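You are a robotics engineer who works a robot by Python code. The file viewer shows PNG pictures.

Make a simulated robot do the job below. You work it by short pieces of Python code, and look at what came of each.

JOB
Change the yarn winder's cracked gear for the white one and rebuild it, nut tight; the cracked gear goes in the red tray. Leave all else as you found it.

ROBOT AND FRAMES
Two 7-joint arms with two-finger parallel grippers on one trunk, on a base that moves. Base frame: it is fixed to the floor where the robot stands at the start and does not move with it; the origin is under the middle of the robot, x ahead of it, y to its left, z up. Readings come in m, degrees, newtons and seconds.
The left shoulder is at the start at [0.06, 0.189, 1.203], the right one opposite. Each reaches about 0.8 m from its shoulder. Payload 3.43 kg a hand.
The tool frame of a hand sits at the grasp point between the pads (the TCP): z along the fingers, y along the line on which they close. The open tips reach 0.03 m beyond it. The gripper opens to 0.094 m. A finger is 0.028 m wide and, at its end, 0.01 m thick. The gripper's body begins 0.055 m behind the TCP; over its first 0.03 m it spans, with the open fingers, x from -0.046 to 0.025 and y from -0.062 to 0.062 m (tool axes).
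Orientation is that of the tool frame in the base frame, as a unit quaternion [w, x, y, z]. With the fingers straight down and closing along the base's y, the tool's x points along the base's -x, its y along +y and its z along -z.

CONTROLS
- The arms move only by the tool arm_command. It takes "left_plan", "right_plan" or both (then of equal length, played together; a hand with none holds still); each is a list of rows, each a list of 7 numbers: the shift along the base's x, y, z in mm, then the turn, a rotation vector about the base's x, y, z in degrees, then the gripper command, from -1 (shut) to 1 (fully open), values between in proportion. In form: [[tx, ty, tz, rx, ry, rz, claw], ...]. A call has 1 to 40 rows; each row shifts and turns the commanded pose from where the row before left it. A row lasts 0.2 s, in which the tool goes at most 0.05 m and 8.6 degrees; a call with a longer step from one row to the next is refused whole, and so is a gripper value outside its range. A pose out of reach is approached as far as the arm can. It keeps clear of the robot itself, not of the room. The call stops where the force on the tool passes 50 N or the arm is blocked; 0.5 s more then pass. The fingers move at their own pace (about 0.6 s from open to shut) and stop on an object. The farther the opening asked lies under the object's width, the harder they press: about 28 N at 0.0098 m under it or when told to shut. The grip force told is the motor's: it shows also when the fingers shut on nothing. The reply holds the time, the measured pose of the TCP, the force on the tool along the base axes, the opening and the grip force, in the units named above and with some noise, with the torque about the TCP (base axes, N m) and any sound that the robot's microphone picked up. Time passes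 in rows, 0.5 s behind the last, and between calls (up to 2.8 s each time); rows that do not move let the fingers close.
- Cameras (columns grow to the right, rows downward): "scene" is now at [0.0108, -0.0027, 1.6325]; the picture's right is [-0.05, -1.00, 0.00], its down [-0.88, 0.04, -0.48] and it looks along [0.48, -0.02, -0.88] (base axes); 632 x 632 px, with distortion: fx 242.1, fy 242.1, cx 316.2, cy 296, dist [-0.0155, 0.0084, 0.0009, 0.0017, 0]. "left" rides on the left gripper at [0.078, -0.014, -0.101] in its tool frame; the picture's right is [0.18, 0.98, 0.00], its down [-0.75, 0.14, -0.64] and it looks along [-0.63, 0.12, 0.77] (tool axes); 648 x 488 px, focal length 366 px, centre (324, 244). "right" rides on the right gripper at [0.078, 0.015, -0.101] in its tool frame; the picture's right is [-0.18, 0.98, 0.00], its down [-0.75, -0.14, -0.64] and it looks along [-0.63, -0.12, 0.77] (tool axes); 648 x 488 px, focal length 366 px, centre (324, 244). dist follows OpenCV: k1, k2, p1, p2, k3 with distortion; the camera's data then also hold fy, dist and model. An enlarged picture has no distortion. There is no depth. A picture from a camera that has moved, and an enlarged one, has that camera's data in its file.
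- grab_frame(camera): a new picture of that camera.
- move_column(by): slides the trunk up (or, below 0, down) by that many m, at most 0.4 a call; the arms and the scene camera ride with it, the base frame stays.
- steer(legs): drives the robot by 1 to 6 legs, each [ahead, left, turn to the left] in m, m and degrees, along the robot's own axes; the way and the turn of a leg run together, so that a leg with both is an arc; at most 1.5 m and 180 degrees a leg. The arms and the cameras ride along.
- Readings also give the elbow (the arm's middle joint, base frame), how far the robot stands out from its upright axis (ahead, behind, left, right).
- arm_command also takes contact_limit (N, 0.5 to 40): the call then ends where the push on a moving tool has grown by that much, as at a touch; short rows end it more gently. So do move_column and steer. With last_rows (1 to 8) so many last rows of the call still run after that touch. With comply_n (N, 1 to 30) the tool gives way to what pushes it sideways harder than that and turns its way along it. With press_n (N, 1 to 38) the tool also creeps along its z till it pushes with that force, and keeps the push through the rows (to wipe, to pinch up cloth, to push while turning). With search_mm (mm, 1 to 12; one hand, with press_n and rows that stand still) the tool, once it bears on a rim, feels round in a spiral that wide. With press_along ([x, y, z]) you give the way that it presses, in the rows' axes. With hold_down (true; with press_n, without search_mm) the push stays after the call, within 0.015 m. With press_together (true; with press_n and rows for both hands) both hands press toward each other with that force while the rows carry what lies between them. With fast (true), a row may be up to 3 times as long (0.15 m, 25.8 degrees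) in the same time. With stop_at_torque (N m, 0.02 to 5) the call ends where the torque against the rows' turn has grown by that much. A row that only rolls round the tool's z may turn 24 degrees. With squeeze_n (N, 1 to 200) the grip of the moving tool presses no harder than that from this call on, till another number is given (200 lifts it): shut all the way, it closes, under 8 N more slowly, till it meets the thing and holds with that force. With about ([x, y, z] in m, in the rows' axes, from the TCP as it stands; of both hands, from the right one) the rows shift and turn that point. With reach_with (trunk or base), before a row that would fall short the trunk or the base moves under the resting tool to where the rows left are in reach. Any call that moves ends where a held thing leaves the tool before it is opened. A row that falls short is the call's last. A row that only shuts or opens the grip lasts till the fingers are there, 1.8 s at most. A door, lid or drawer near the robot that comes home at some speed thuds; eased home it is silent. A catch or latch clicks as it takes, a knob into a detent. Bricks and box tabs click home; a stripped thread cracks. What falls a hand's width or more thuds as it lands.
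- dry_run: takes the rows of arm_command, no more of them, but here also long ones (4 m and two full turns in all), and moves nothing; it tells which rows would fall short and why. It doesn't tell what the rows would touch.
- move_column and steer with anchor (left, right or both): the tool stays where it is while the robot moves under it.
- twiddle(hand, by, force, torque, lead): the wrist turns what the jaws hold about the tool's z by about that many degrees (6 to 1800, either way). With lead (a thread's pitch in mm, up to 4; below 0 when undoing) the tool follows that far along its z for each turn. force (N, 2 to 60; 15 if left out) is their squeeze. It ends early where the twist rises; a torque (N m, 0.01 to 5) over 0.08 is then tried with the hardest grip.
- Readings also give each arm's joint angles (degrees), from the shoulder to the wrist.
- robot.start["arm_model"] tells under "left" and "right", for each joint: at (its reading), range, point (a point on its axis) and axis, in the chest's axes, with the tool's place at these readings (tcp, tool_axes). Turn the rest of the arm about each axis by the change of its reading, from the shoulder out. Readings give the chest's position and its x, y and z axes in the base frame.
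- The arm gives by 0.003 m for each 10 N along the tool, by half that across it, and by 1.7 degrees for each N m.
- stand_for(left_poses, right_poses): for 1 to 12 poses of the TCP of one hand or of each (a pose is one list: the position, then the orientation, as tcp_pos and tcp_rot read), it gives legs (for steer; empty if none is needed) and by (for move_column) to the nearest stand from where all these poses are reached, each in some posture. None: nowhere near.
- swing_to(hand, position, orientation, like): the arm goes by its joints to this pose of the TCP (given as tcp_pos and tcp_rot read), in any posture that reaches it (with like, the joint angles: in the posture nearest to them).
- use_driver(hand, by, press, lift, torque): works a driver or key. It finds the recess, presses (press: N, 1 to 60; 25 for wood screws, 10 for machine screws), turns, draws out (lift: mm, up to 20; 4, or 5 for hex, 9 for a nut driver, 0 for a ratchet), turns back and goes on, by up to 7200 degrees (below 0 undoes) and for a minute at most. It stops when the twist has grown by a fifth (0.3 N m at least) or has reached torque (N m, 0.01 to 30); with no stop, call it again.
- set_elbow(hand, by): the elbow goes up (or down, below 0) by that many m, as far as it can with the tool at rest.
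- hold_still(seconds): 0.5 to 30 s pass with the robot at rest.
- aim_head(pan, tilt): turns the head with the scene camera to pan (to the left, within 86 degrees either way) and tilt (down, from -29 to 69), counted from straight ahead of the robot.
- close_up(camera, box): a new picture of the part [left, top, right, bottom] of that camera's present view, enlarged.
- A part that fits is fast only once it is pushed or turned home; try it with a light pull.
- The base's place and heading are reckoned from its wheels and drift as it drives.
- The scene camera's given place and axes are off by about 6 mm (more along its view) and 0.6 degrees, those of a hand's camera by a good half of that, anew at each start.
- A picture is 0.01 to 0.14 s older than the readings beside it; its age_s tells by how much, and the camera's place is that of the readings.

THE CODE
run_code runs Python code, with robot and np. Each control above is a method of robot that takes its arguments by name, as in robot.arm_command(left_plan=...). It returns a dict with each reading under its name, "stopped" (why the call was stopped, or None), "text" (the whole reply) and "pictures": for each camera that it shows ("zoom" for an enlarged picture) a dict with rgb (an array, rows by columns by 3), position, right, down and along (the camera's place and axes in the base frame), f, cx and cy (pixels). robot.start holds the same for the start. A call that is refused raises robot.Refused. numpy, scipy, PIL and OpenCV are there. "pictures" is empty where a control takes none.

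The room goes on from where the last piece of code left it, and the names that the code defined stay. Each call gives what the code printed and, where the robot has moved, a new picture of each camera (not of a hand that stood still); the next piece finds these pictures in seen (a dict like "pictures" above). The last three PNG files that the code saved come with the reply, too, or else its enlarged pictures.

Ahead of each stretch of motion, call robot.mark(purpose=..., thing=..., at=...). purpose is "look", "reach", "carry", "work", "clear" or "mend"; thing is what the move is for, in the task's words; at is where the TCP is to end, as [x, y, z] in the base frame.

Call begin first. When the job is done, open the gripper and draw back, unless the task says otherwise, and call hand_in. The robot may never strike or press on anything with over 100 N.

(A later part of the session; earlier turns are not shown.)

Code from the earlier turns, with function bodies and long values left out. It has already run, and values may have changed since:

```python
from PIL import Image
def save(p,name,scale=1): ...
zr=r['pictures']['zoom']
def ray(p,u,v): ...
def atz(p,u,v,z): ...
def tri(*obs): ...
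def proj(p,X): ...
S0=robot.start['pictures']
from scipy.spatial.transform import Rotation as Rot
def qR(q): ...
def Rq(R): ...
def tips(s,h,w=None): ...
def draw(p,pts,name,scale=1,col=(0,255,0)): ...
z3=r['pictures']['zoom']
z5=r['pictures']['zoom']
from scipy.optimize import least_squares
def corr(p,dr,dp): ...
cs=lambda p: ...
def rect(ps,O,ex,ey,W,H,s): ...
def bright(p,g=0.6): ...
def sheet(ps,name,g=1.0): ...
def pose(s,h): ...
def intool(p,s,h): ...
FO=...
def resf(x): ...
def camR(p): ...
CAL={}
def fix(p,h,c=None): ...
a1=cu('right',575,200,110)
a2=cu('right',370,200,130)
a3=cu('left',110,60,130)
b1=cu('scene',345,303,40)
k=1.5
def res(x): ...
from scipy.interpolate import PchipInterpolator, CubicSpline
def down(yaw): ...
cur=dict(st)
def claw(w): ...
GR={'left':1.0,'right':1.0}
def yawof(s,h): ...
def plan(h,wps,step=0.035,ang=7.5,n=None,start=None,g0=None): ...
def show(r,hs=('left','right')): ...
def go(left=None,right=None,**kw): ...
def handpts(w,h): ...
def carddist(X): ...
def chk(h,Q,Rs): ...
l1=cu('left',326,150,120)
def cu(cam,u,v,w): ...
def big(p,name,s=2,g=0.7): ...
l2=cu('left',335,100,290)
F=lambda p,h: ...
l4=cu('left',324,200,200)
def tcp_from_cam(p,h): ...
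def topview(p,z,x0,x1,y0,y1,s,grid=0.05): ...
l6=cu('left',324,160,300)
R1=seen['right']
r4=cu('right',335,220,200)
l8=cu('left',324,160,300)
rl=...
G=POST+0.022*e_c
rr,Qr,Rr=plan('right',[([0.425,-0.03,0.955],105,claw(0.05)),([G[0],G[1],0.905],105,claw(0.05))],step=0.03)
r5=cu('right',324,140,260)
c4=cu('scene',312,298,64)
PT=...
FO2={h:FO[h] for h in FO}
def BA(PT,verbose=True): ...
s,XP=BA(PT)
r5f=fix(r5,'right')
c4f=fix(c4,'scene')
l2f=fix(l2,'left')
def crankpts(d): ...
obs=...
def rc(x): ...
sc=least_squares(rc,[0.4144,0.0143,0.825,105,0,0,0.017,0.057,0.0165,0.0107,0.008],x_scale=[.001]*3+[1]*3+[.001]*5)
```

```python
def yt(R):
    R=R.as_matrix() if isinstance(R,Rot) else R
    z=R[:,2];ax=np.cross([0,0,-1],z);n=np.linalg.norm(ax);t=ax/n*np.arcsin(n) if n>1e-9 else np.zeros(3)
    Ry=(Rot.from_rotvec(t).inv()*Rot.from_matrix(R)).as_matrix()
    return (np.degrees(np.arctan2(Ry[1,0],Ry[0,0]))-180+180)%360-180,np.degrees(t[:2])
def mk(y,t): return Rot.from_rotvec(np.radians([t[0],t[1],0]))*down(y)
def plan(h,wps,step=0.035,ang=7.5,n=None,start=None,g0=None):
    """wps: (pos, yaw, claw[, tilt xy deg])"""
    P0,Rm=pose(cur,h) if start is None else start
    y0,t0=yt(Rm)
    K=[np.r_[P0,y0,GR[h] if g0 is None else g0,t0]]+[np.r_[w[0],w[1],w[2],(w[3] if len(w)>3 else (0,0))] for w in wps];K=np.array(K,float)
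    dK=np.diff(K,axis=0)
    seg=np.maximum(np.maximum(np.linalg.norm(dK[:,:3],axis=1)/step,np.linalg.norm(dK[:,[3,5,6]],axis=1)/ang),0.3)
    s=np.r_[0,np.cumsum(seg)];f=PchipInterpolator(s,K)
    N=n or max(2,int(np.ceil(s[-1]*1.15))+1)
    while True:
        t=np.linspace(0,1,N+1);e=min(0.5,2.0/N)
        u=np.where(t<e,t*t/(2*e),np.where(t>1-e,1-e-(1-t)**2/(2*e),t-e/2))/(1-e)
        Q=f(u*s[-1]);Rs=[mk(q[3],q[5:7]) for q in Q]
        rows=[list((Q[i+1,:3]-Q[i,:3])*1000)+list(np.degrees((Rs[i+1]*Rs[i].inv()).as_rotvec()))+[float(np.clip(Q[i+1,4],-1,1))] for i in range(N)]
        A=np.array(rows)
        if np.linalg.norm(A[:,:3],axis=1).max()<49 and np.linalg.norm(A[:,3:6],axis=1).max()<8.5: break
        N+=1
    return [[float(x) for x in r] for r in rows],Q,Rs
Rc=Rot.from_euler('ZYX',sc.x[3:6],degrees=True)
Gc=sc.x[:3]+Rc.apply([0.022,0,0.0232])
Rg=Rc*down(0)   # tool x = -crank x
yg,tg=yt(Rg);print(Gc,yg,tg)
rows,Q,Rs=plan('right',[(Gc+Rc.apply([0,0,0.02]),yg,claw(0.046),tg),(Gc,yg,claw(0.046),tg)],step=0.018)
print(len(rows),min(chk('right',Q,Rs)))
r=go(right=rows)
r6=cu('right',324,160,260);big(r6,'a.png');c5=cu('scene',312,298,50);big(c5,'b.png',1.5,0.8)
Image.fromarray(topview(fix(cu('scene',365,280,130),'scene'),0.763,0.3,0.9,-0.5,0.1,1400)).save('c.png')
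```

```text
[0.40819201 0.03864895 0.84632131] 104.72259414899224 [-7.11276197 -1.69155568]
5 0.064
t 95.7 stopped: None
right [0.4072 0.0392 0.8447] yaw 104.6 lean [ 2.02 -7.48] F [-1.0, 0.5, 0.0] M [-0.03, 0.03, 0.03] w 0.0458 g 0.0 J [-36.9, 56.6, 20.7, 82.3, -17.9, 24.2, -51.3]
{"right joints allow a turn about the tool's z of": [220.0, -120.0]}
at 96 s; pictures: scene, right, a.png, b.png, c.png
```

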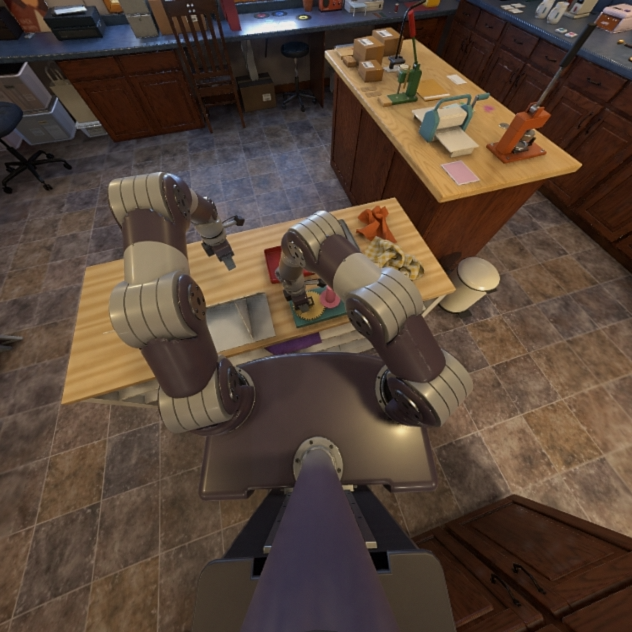

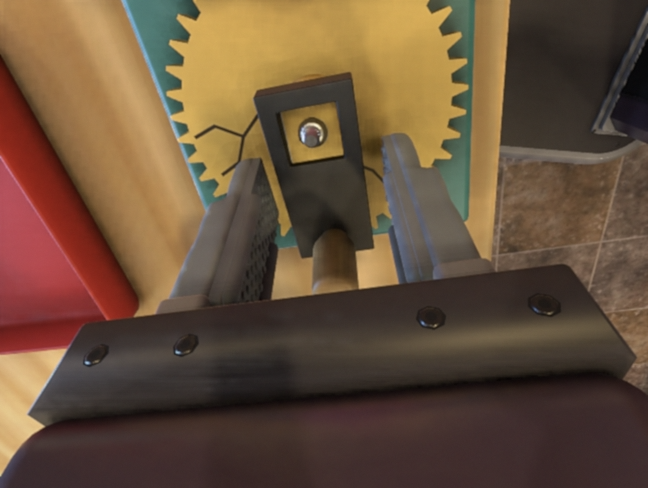

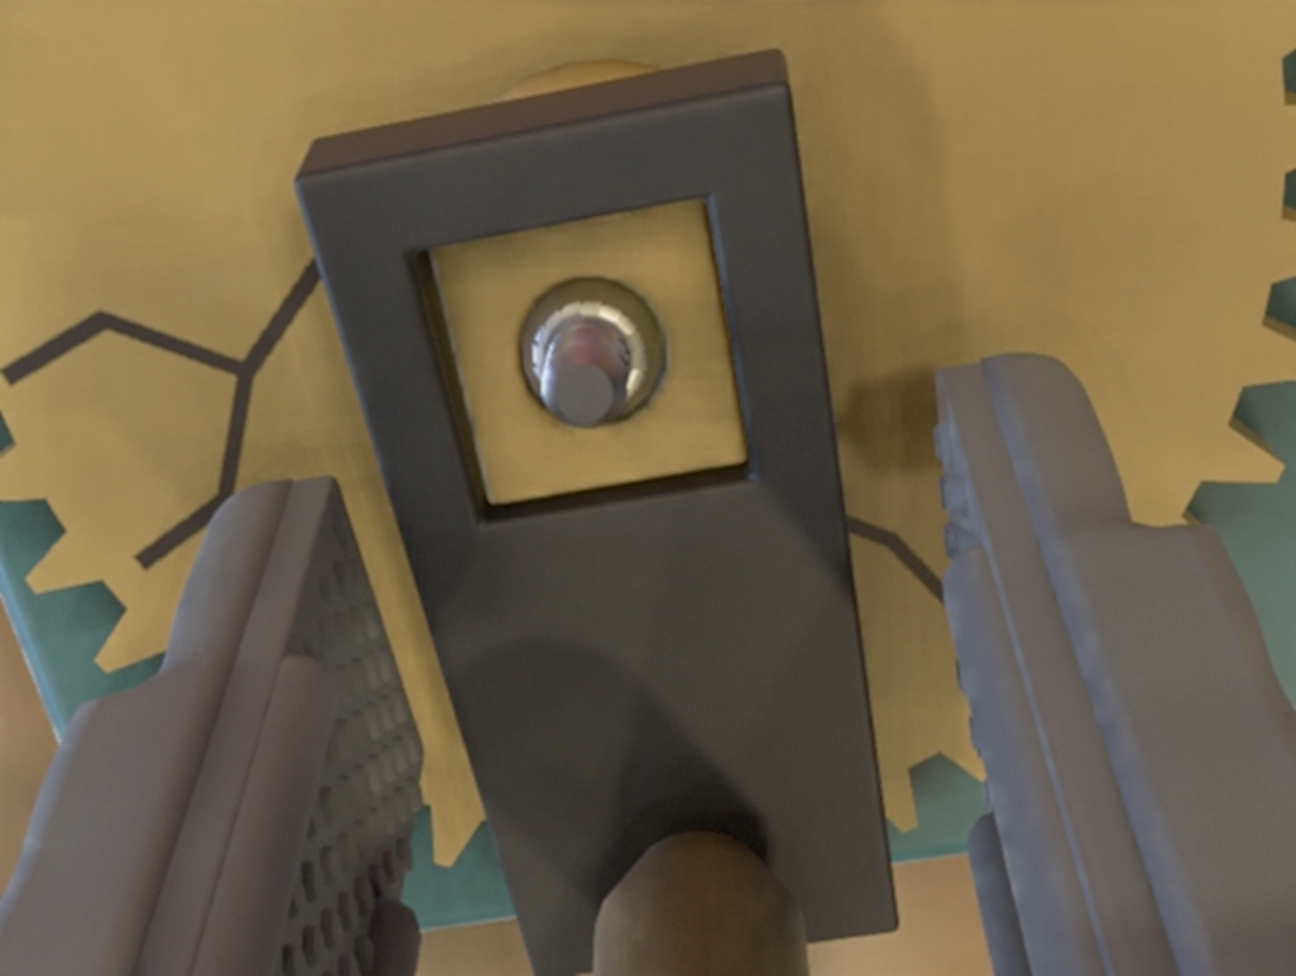

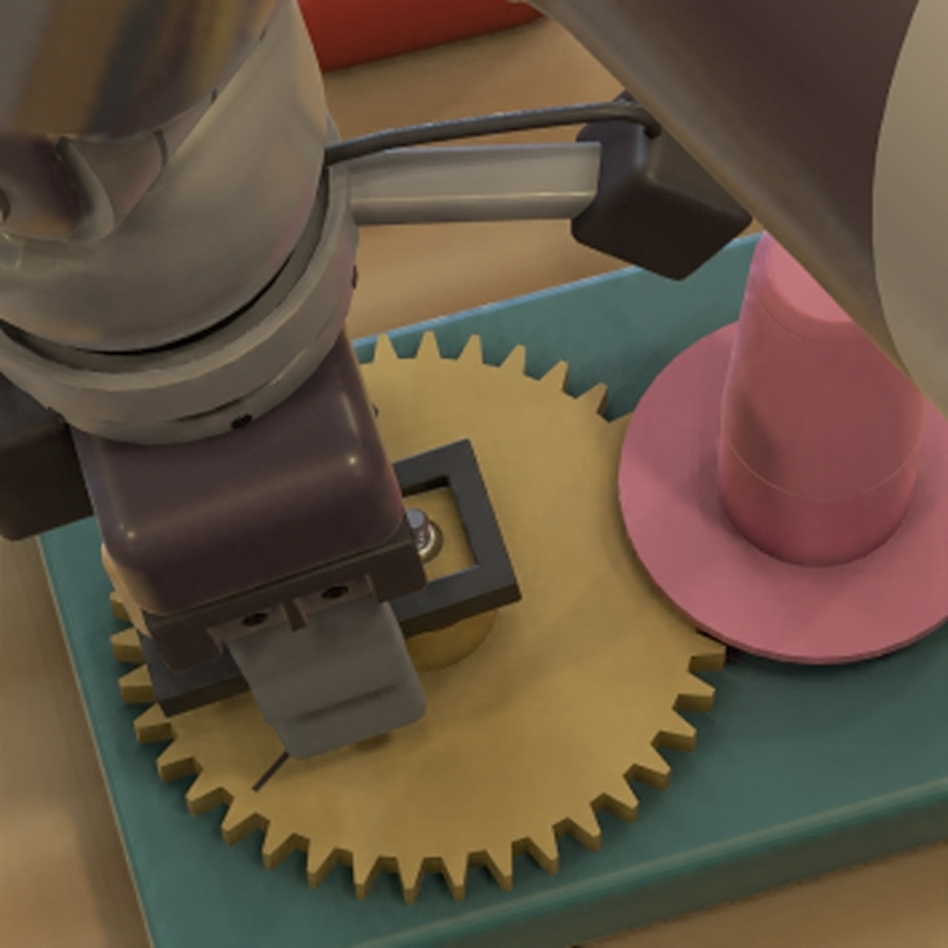

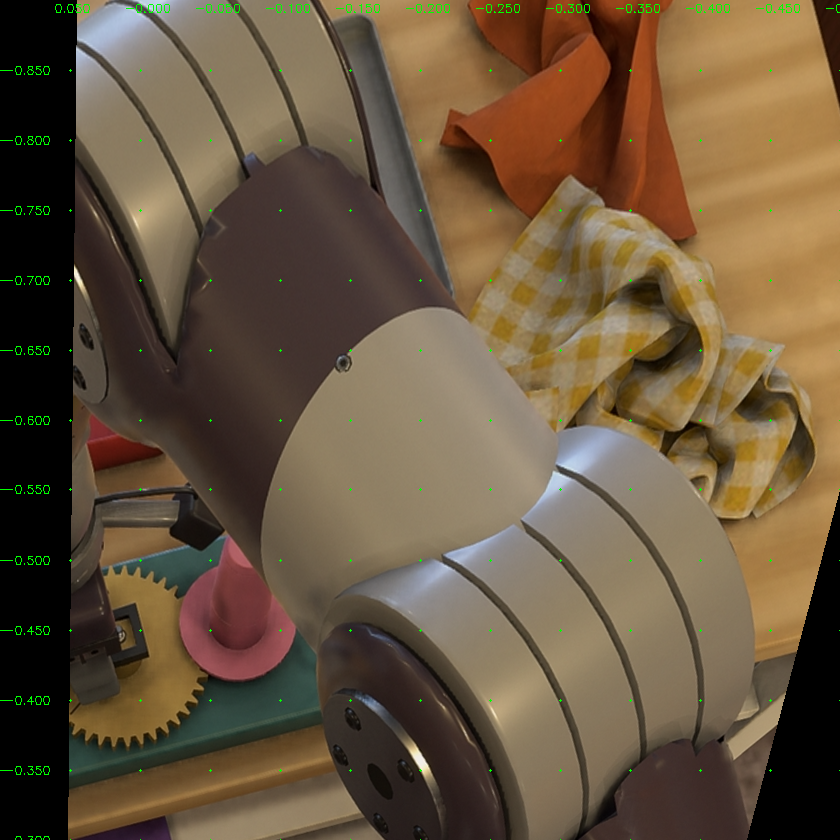

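```python
r=go(right=[[1.0,-0.5,1.5,0,0,0,claw(0.038)],[0,0,0,0,0,0,-1],[0,0,0,0,0,0,-1]])
w=r['right_gripper_width']
assert 0.029<w<0.035
r7=cu('right',324,160,260);big(r7,'a.png')
robot.mark(purpose='carry',thing='crank',at=[0.57,-0.08,0.794])
P,Rm=pose(cur,'right');H=sc.x[:3]
def about(H,Rnew,dz): return H+[0,0,dz]+(Rnew*Rot.from_matrix(Rm).inv()).apply(P-H)
w1=about(H,mk(104.8,tg*0.5),0.005);w2=about(H,mk(104.8,(0,0)),0.014)
rows,Q,Rs=plan('right',[(w1,104.8,-1,tg*0.5),(w2,104.8,-1),(w2+[0,0,0.014],104.8,-1)],step=0.008,ang=3)
print(np.round(rows,1))
rows2,Q,Rs=plan('right',[([0.49,0.02,0.878],105,-1),([0.558,-0.062,0.845],105,-1),([0.57,-0.08,0.806],105,-1)],start=(Q[-1,:3],Rs[-1].as_matrix()),step=0.03)
r=go(right=rows+rows2)
r8=cu('right',324,160,260);big(r8,'b.png')
```

```text
t 96.4 stopped: None
right [0.4093 0.039  0.8469] yaw 104.7 lean [ 1.91 -7.25] F [-0.7, 0.7, -0.3] M [-0.01, 0.0, -0.01] w 0.0333 g 27.3 J [-36.6, 56.5, 20.5, 82.4, -17.3, 24.3, -52.0]
{'left_mean force': [0.04, -0.05, -0.2], 'right_mean force': [-0.69, 0.21, -0.62], "right joints allow a turn about the tool's z of": [230.0, -120.0]}
[[ 0.1 -0.2  0.9  0.6  0.2  0.  -1. ]
 [ 0.2 -0.7  3.3  1.9  0.6  0.1 -1. ]
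 [ 0.3 -1.1  5.7  2.7  0.7  0.  -1. ]
 [ 0.2 -0.8  7.2  2.   0.5  0.  -1. ]
 [ 0.   0.   7.   0.   0.   0.  -1. ]
 [ 0.   0.   5.2  0.   0.   0.  -1. ]
 [ 0.   0.   1.8  0.   0.   0.  -1. ]]
t 100.5 stopped: None
right [ 0.5679 -0.0815  0.8059] yaw 104.5 lean [ 0.11 -0.23] F [0.2, -0.7, -0.3] M [-0.03, -0.02, -0.01] w 0.0333 g 28.5 J [-11.9, 80.8, 7.1, 52.2, -0.4, 39.5, -92.5]
{"right joints allow a turn about the tool's z of": [260.0, -80.0]}
at 100 s; pictures: scene, right, a.png, b.png
```

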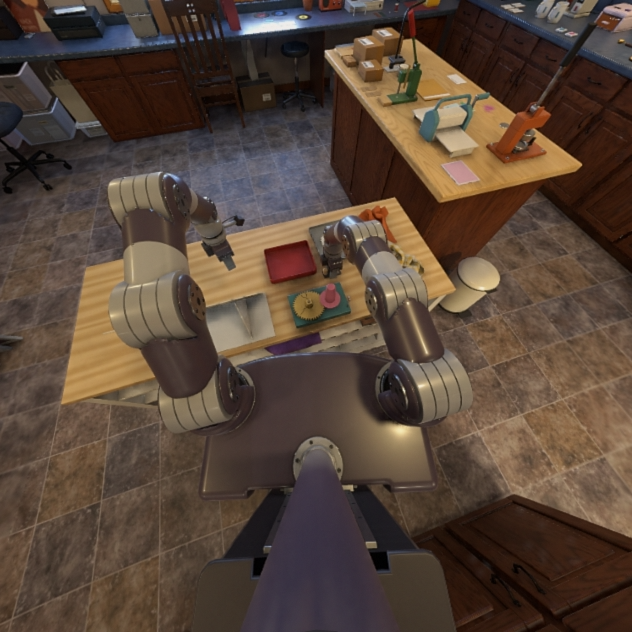

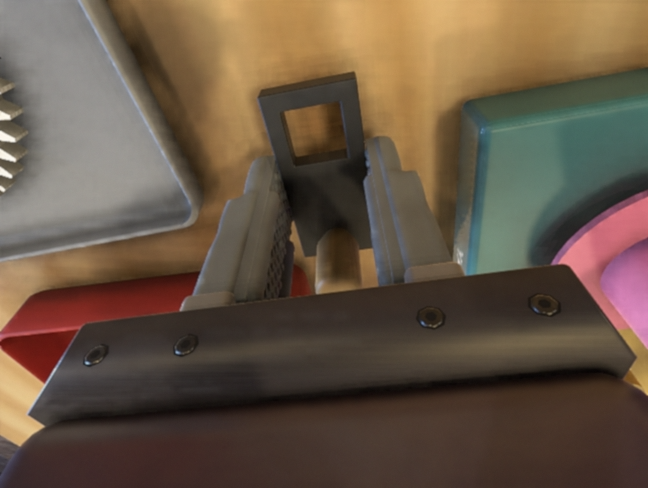

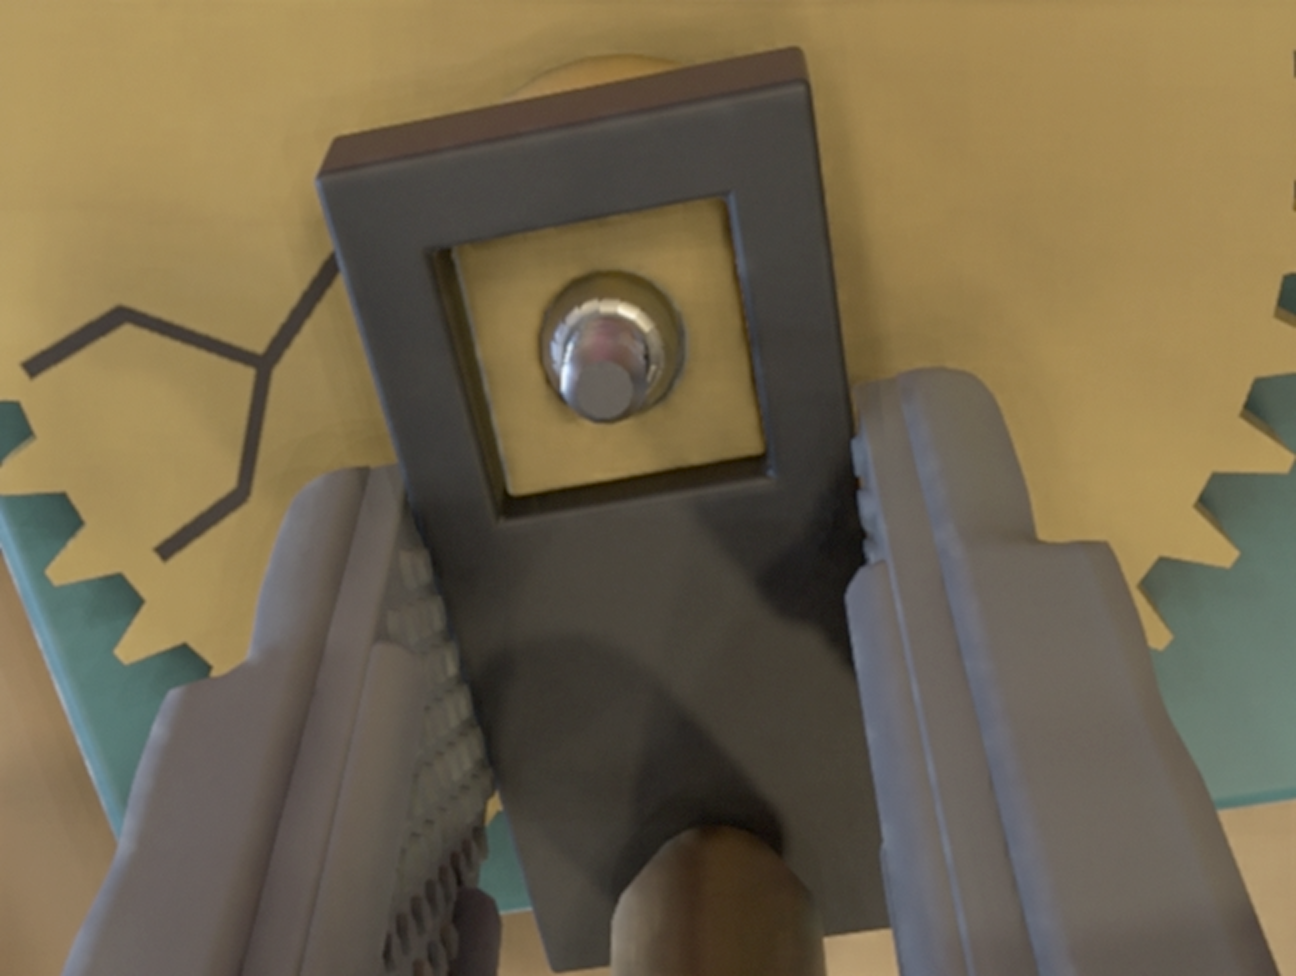

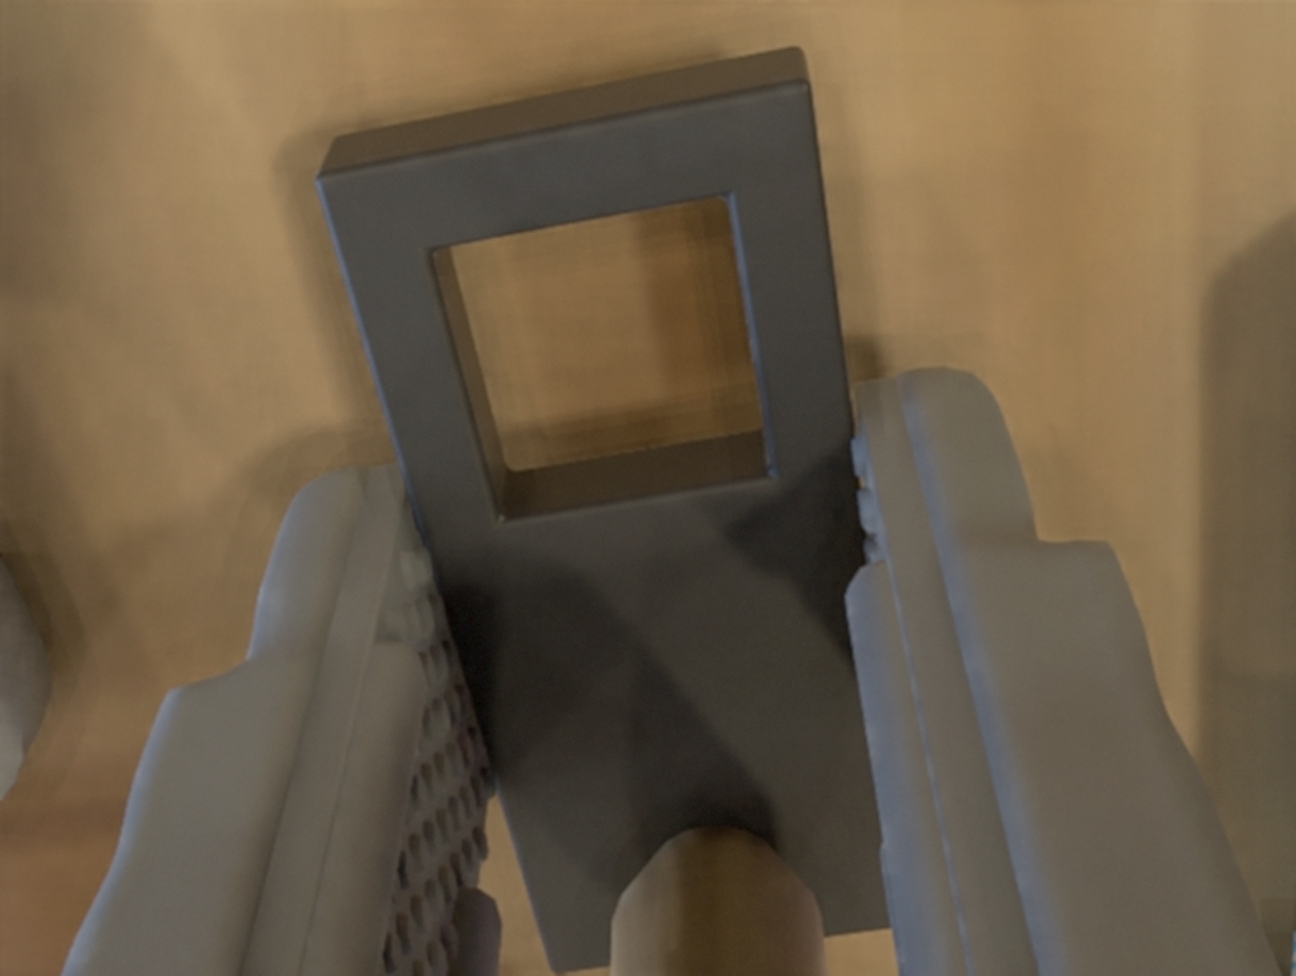

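```python
r=go(right=[[0,0,-4,0,0,0,-1],[0,0,-3,0,0,0,-1]]+[[0,0,-1.5,0,0,0,-1]]*8,contact_limit=3)
c6=cu('scene',322,292,64);big(c6,'a.png',1.5,0.8)
r9=cu('right',324,160,260)
sheet([r8,r9],'b.png',0.7)
```

```text
t 103.0 stopped: stopped in row 10 (right hand): the force on the tool changed by as much as was asked; the commanded pose now lies on the row's line, as far along as the tool got
right [ 0.5701 -0.0808  0.7904] yaw 104.5 lean [ 0.11 -0.23] F [0.1, -0.1, 1.2] M [-0.03, -0.06, 0.02] w 0.0333 g 28.3 J [-12.0, 84.4, 6.3, 49.0, -0.5, 40.0, -92.3]
{"right joints allow a turn about the tool's z of": [260.0, -80.0], 'stopped in row 10 (right hand)': "the force on the tool changed by as much as was asked; the commanded pose now lies on the row's line, as far along as the tool got"}
at 103 s; pictures: scene, right, a.png, b.png
```

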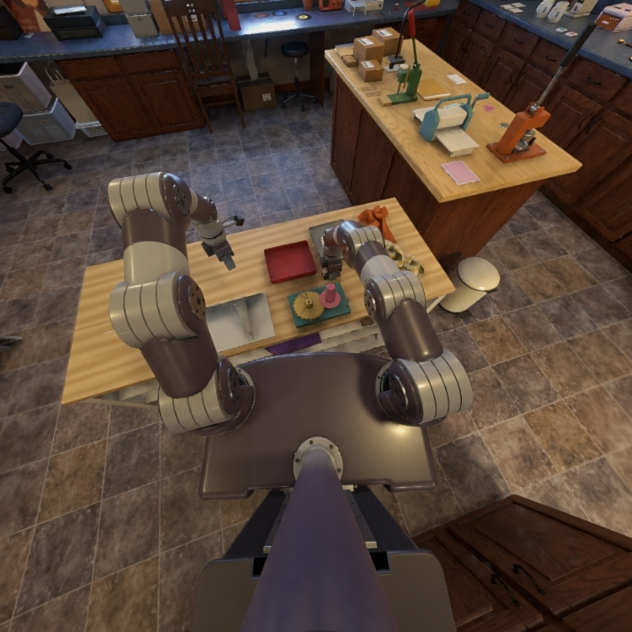

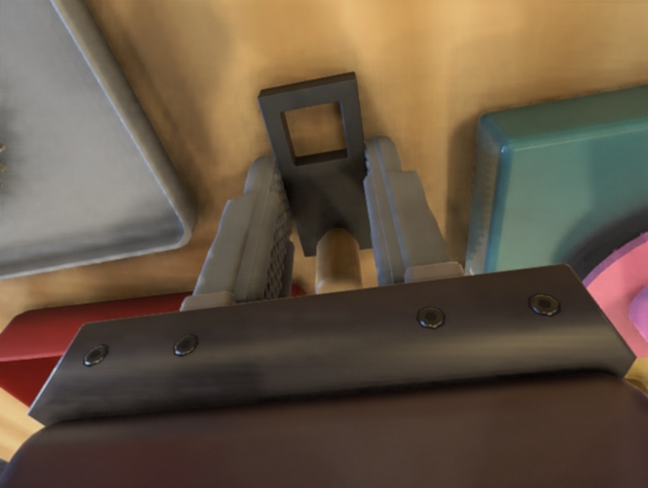

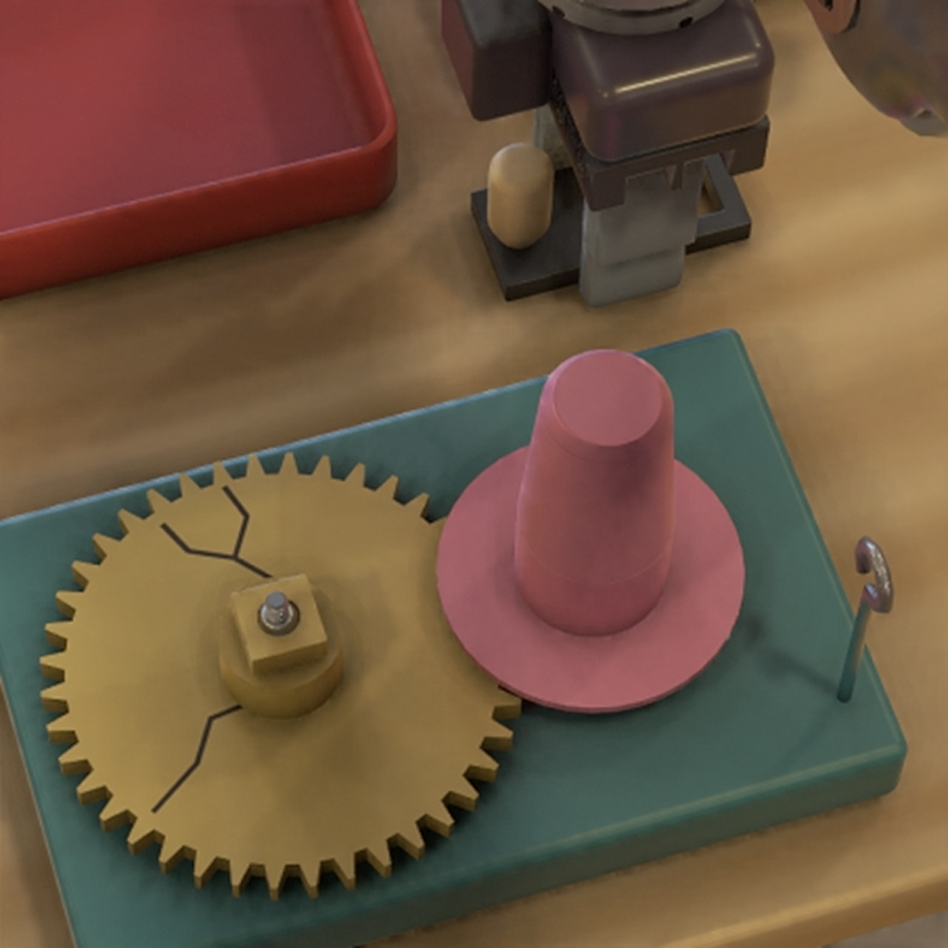

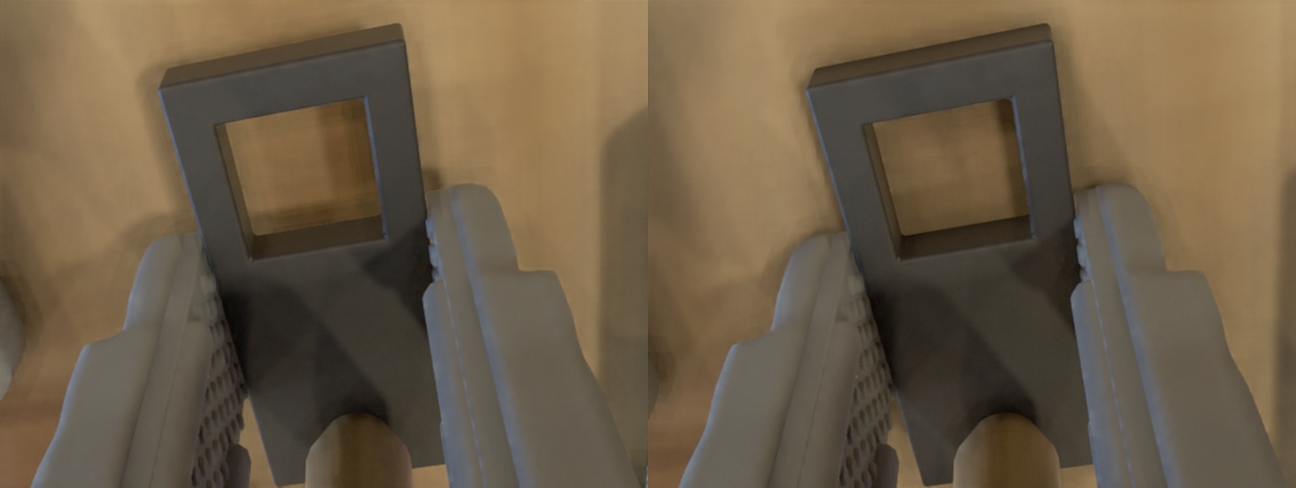

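```python
CRANKP=dict(cur)
r4f=fix(r4,'right');c6f=fix(c6,'scene')
def circ(obs,x0,fixz=None):
    def f(x):
        z=x[2] if fixz is None else fixz
        return [np.linalg.norm(atz(p,u,v,z)[:2]-x[:2])-x[3] for p,u,v in obs]+[(x[2]-x0[2])*1e-4]
    s=least_squares(f,x0,x_scale=0.001);return s.x.round(4),np.round(s.fun*1000,1)
ob=[(r4f,u/2,v/2) for u,v in[(319,360),(930,360),(625,110),(345,255),(895,255),(360,495),(885,490),(450,575),(810,567),(460,150),(790,147)]]+[(c6f,u/k,v/k) for u,v in[(437,572),(745,572),(590,706),(480,667),(702,667),(500,461),(700,477)]]
print('flange',circ(ob,[0.436,-0.066,0.803,0.04]))
ob=[(r4f,u/2,v/2) for u,v in[(513,865),(765,865),(640,777),(550,801),(730,801),(550,928),(728,928)]]+[(c6f,u/k,v/k) for u,v in[(554,397),(662,397),(608,350),(608,445)]]
print('top',circ(ob,[0.436,-0.066,0.89,0.013]))
ob=[(r4f,u/2,v/2) for u,v in[(630,391),(560,404),(700,403),(760,437)]]+[(c6f,u/k,v/k) for u,v in[(540,566),(590,585),(640,571),(668,540)]]
print('seam',circ(ob,[0.436,-0.066,0.825,0.018]))
ob=[(r4f,u/2,v/2) for u,v in[(630,256),(540,281),(720,280),(490,325),(765,330)]]+[(c6f,u/k,v/k) for u,v in[(590,634),(535,612),(645,611)]]
print('foot',circ(ob,[0.436,-0.066,0.803,0.018]))
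print('stud',tri((c6f,277/k,601/k),(fix(r5,'right'),613/2,246/2),(fix(r6,'right'),582/2,394/2),(fix(r7,'right'),602/2,391/2)))
print('wire top',tri((c6f,868/k,541/k),(r4f,985/2,215/2)))
```

```text
flange (array([ 0.4354, -0.0666,  0.8033,  0.0397]), array([-0.1,  0. , -0.1,  0.4, -0.8, -0.1, -0.2, -0.1,  0.6,  0.1,  0.1,
       -0.2,  0.3, -0.3,  0.7,  0.1, -0.6,  0.2,  0. ]))
top (array([ 0.4356, -0.0669,  0.8903,  0.013 ]), array([-0. , -0.1, -0.1,  0.2,  0. , -0.1,  0.2, -0.2, -0.2,  0.1,  0.1,
        0. ]))
seam (array([ 0.4353, -0.066 ,  0.8327,  0.02  ]), array([ 0. , -0. , -0. ,  0.3,  0. ,  0.1, -0.3,  0. ,  0. ]))
foot (array([ 0.4354, -0.0667,  0.8038,  0.0195]), array([ 0.1, -0.2,  0.5,  0.1,  0.4, -0.1,  0.1, -0.8,  0. ]))
stud (array([0.4142, 0.0148, 0.8341]), [0.0009, 0.0008, 0.0004, 0.0016])
wire top (array([ 0.4085, -0.1292,  0.8631]), [0.0003, 0.0003])
at 103 s; pictures: none, as the robot has not moved
```

```python
SP=np.array([0.4355,-0.0666])
robot.mark(purpose='clear',thing='crank',at=[0.57,-0.08,0.85])
r=go(right=[[0,0,0.3,0,0,0,claw(0.048)]])
robot.mark(purpose='reach',thing='spindle',at=[0.4355,-0.0666,0.848])
P=pose(cur,'right')[0]
rows,Q,Rs=plan('right',[([P[0],P[1],0.83],104.5,claw(0.048)),([0.555,-0.079,0.90],105,claw(0.058)),([0.50,-0.072,0.942],105,claw(0.058)),([SP[0]+0.004,SP[1],0.935],105,claw(0.058)),([SP[0],SP[1],0.90],105,claw(0.058)),([SP[0],SP[1],0.848],105,claw(0.054))],step=0.03)
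def spdist(X,c,z0=0.803,z1=0.8905):
    rr=np.linalg.norm(X[:,:2]-c,axis=1)-np.interp(X[:,2],[z1-0.058,z1-0.004,z1],[0.02,0.016,0.013]);dz=X[:,2]-z1
    return np.where(dz>0,np.hypot(np.maximum(rr,0),dz),rr).min()
def dense(w):
    return np.array([[x,s*(w/2+t),z] for z in np.linspace(-0.055,0.03,12) for x in(-0.014,0,0.014) for s in(-1,1) for t in(0,0.01)])
print(len(rows),[round(float(spdist(q[:3]+R.apply(dense((q[4]+1)*0.047)),SP)),3) for q,R in zip(Q,Rs)])
```

```text
t 103.7 stopped: None
right [ 0.5682 -0.0811  0.79  ] yaw 104.7 lean [0.14 0.18] F [0.1, 0.5, 0.2] M [0.02, -0.04, 0.01] w 0.0481 g 0.2 J [-11.9, 84.1, 6.5, 49.4, 0.2, 39.6, -93.0]
{"right joints allow a turn about the tool's z of": [260.0, -80.0]}
14 [0.077, 0.077, 0.077, 0.075, 0.069, 0.062, 0.051, 0.031, 0.021, 0.019, 0.018, 0.012, 0.009, 0.007, 0.007]
at 104 s; pictures: scene, right
```

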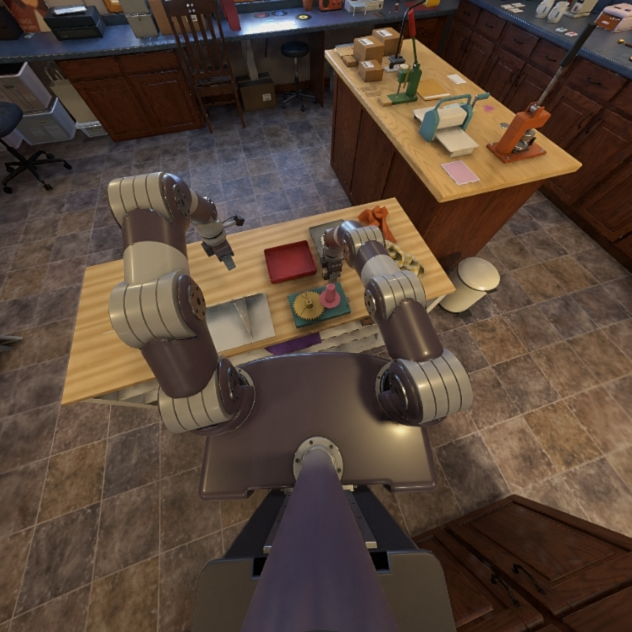

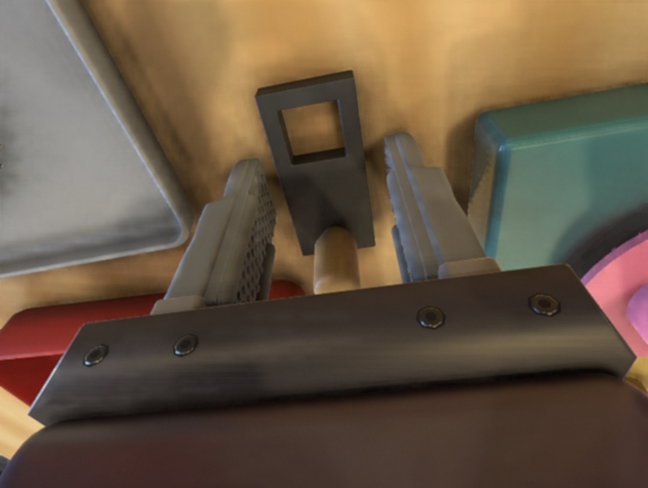

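```python
r10=cu('right',324,160,260)
rows,Q,Rs=plan('right',[([P[0],P[1],0.83],104.5,claw(0.05)),([0.555,-0.079,0.905],105,claw(0.064)),([0.50,-0.072,0.947],105,claw(0.064)),([SP[0]+0.003,SP[1],0.938],105,claw(0.064)),([SP[0],SP[1],0.90],105,claw(0.062)),([SP[0],SP[1],0.848],105,claw(0.054))],step=0.026)
r=go(right=rows)
r11=cu('right',324,160,380);big(r11,'a.png')
```

```text
t 107.5 stopped: None
right [ 0.4376 -0.0677  0.8506] yaw 105.1 lean [-0.35 -0.45] F [-0.5, 0.1, -0.1] M [0.02, 0.03, 0.03] w 0.0538 g 0.1 J [-18.0, 51.2, 25.0, 87.5, -0.9, 16.5, -86.3]
{"right joints allow a turn about the tool's z of": [260.0, -80.0]}
at 108 s; pictures: scene, right, a.png
```

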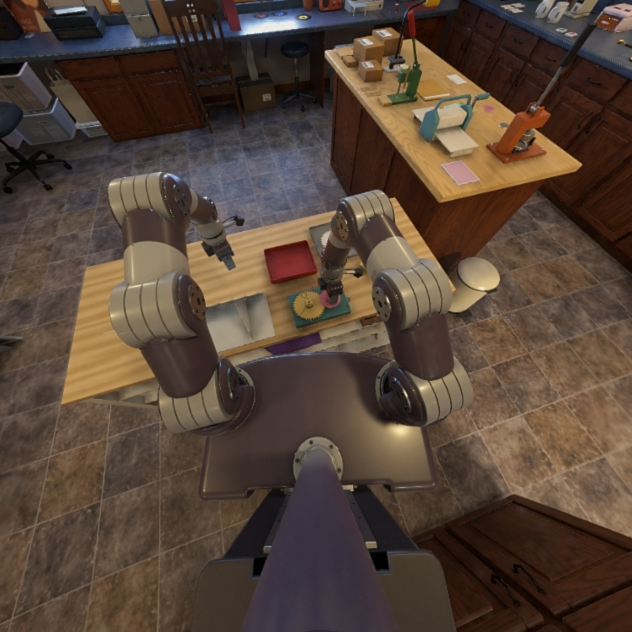

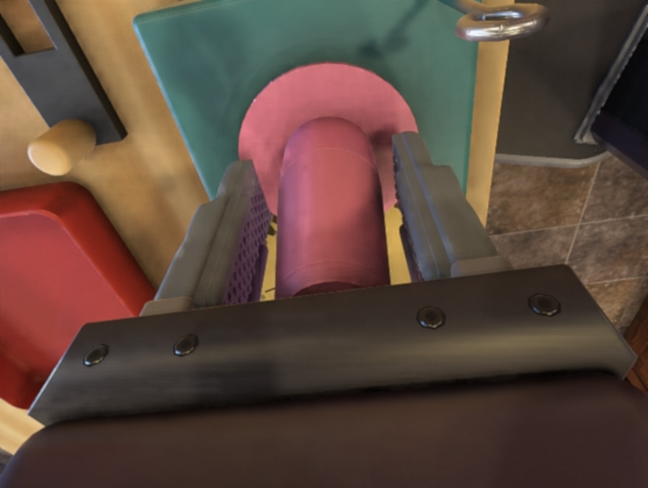

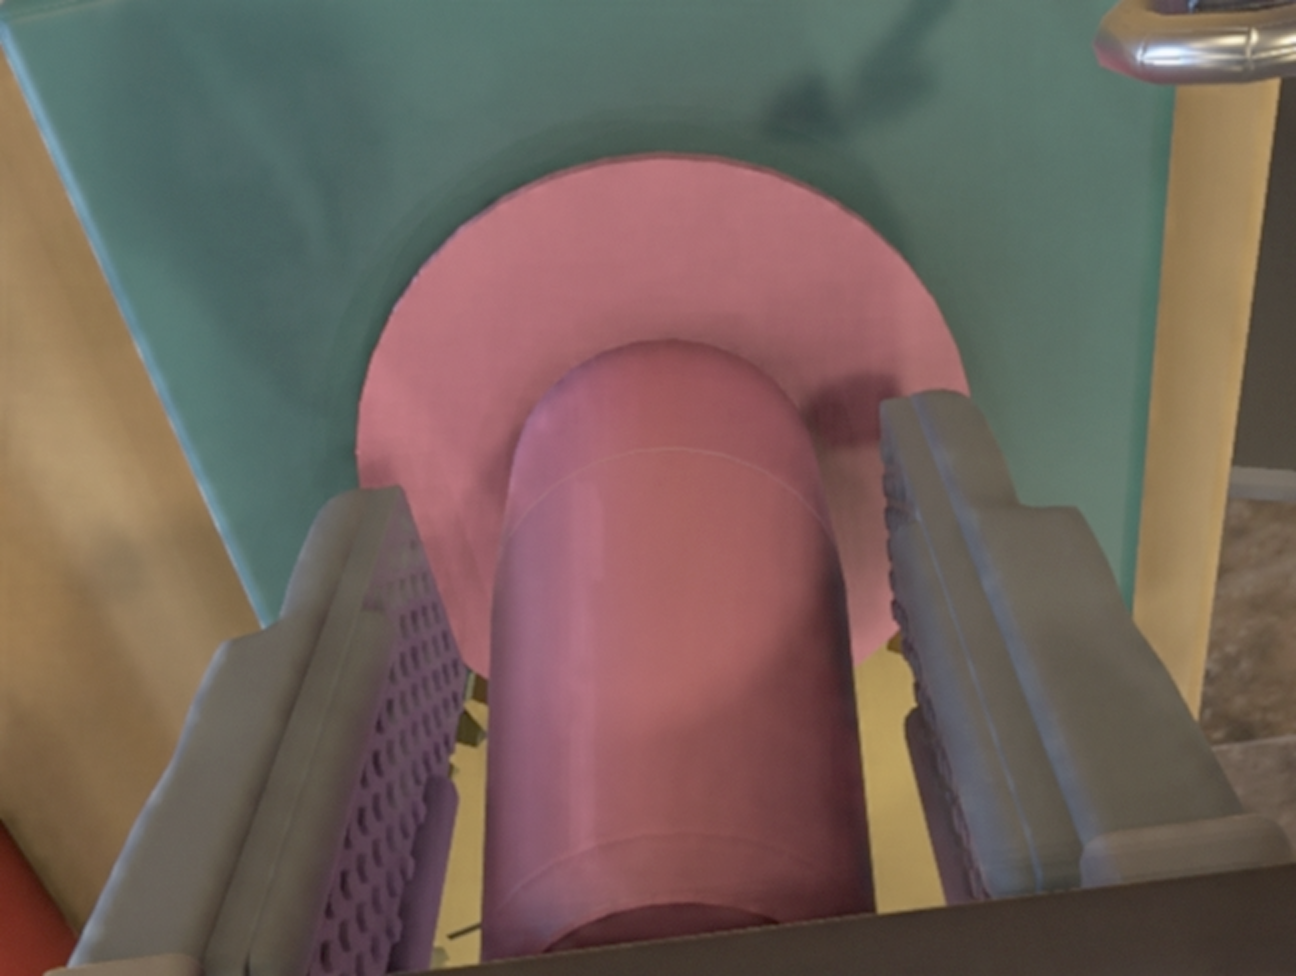

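```python
r11f=fix(r11,'right')
ob=[(r11f,u/2,v/2) for u,v in[(357,440),(670,160),(480,222),(860,218),(395,310),(945,320),(470,668),(870,660)]]
print('flange',circ(ob,[0.436,-0.066,0.8033,0.04],0.8033))
r=go(right=[[-1.8,0.7,-1.5,0,0,0,claw(0.045)],[0,0,0,0,0,0,-1],[0,0,0,0,0,0,-1]])
r12=cu('right',324,160,380);sheet([r11,r12],'a.png',0.7)
```

```text
flange (array([ 0.4358, -0.0661,  0.8033,  0.0399]), array([ 0.1, -0. , -0.2,  0.2,  0.1, -0.2, -0.1,  0.1,  0. ]))
t 108.4 stopped: None
right [ 0.4354 -0.0661  0.8498] yaw 105.3 lean [-0.12 -0.34] F [0.5, -0.3, 5.1] M [-0.06, 0.07, -0.01] w 0.039 g 27.8 J [-18.1, 51.2, 25.1, 87.7, -0.8, 16.2, -86.3]
{'left_mean force': [-0.57, 0.51, -0.52], 'right_mean force': [1.08, -0.54, 4.57], "right joints allow a turn about the tool's z of": [260.0, -80.0]}
at 108 s; pictures: scene, right, a.png
```

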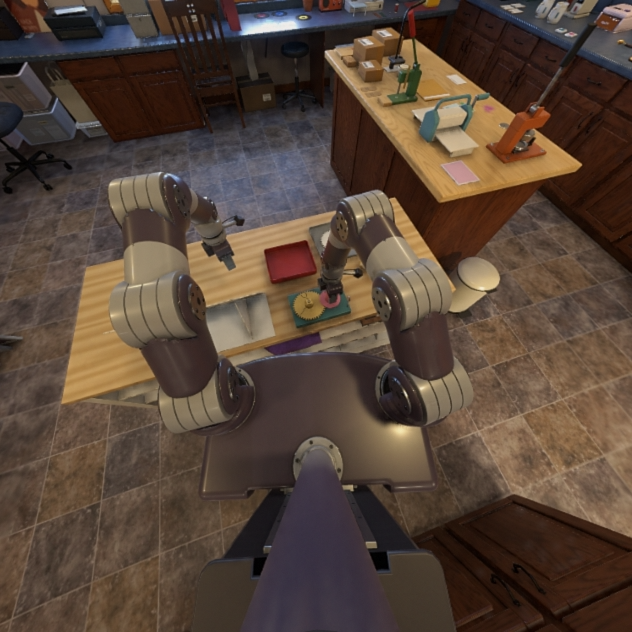

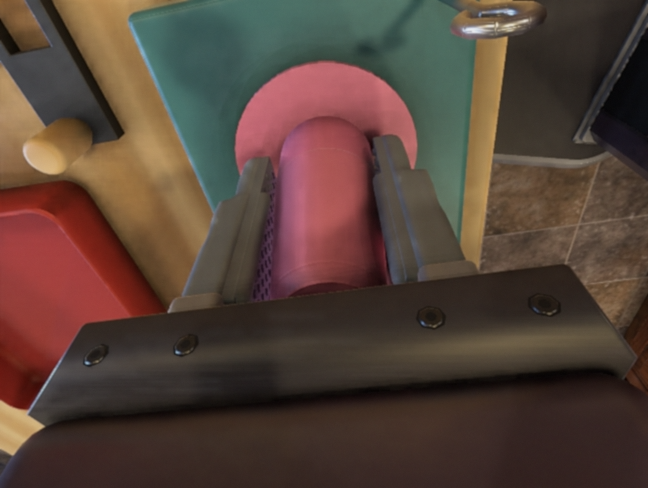

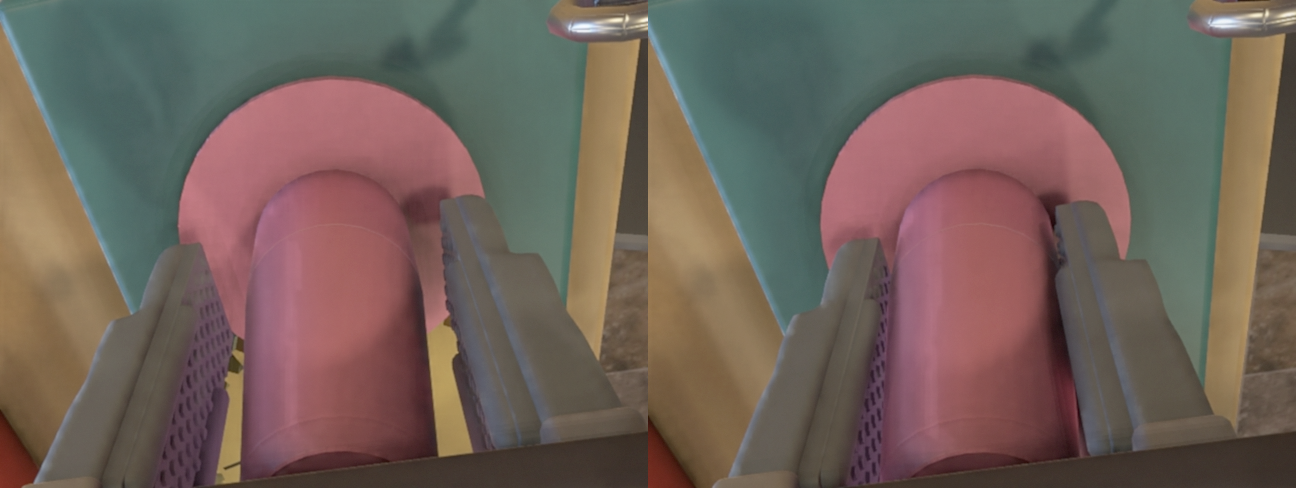

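```python
SPG=dict(cur)
robot.mark(purpose='work',thing='spindle',at=[0.4355,-0.066,0.908])
r=go(right=[[0,0,3,0,0,0,-1]]+[[0,0,5,0,0,0,-1]]*11,contact_limit=11)
r13=cu('right',324,160,380);c7=cu('scene',322,298,64);big(r13,'a.png');big(c7,'b.png',1.5,0.8)
```

```text
t 111.2 stopped: None
right [ 0.4336 -0.0672  0.9068] yaw 105.1 lean [-0.3 -0.2] F [-0.1, 0.3, -1.3] M [0.02, 0.02, -0.05] w 0.039 g 27.8 J [-18.1, 42.0, 24.0, 93.4, -0.3, 20.8, -86.7]
{"right joints allow a turn about the tool's z of": [260.0, -80.0]}
at 111 s; pictures: scene, right, a.png, b.png
```

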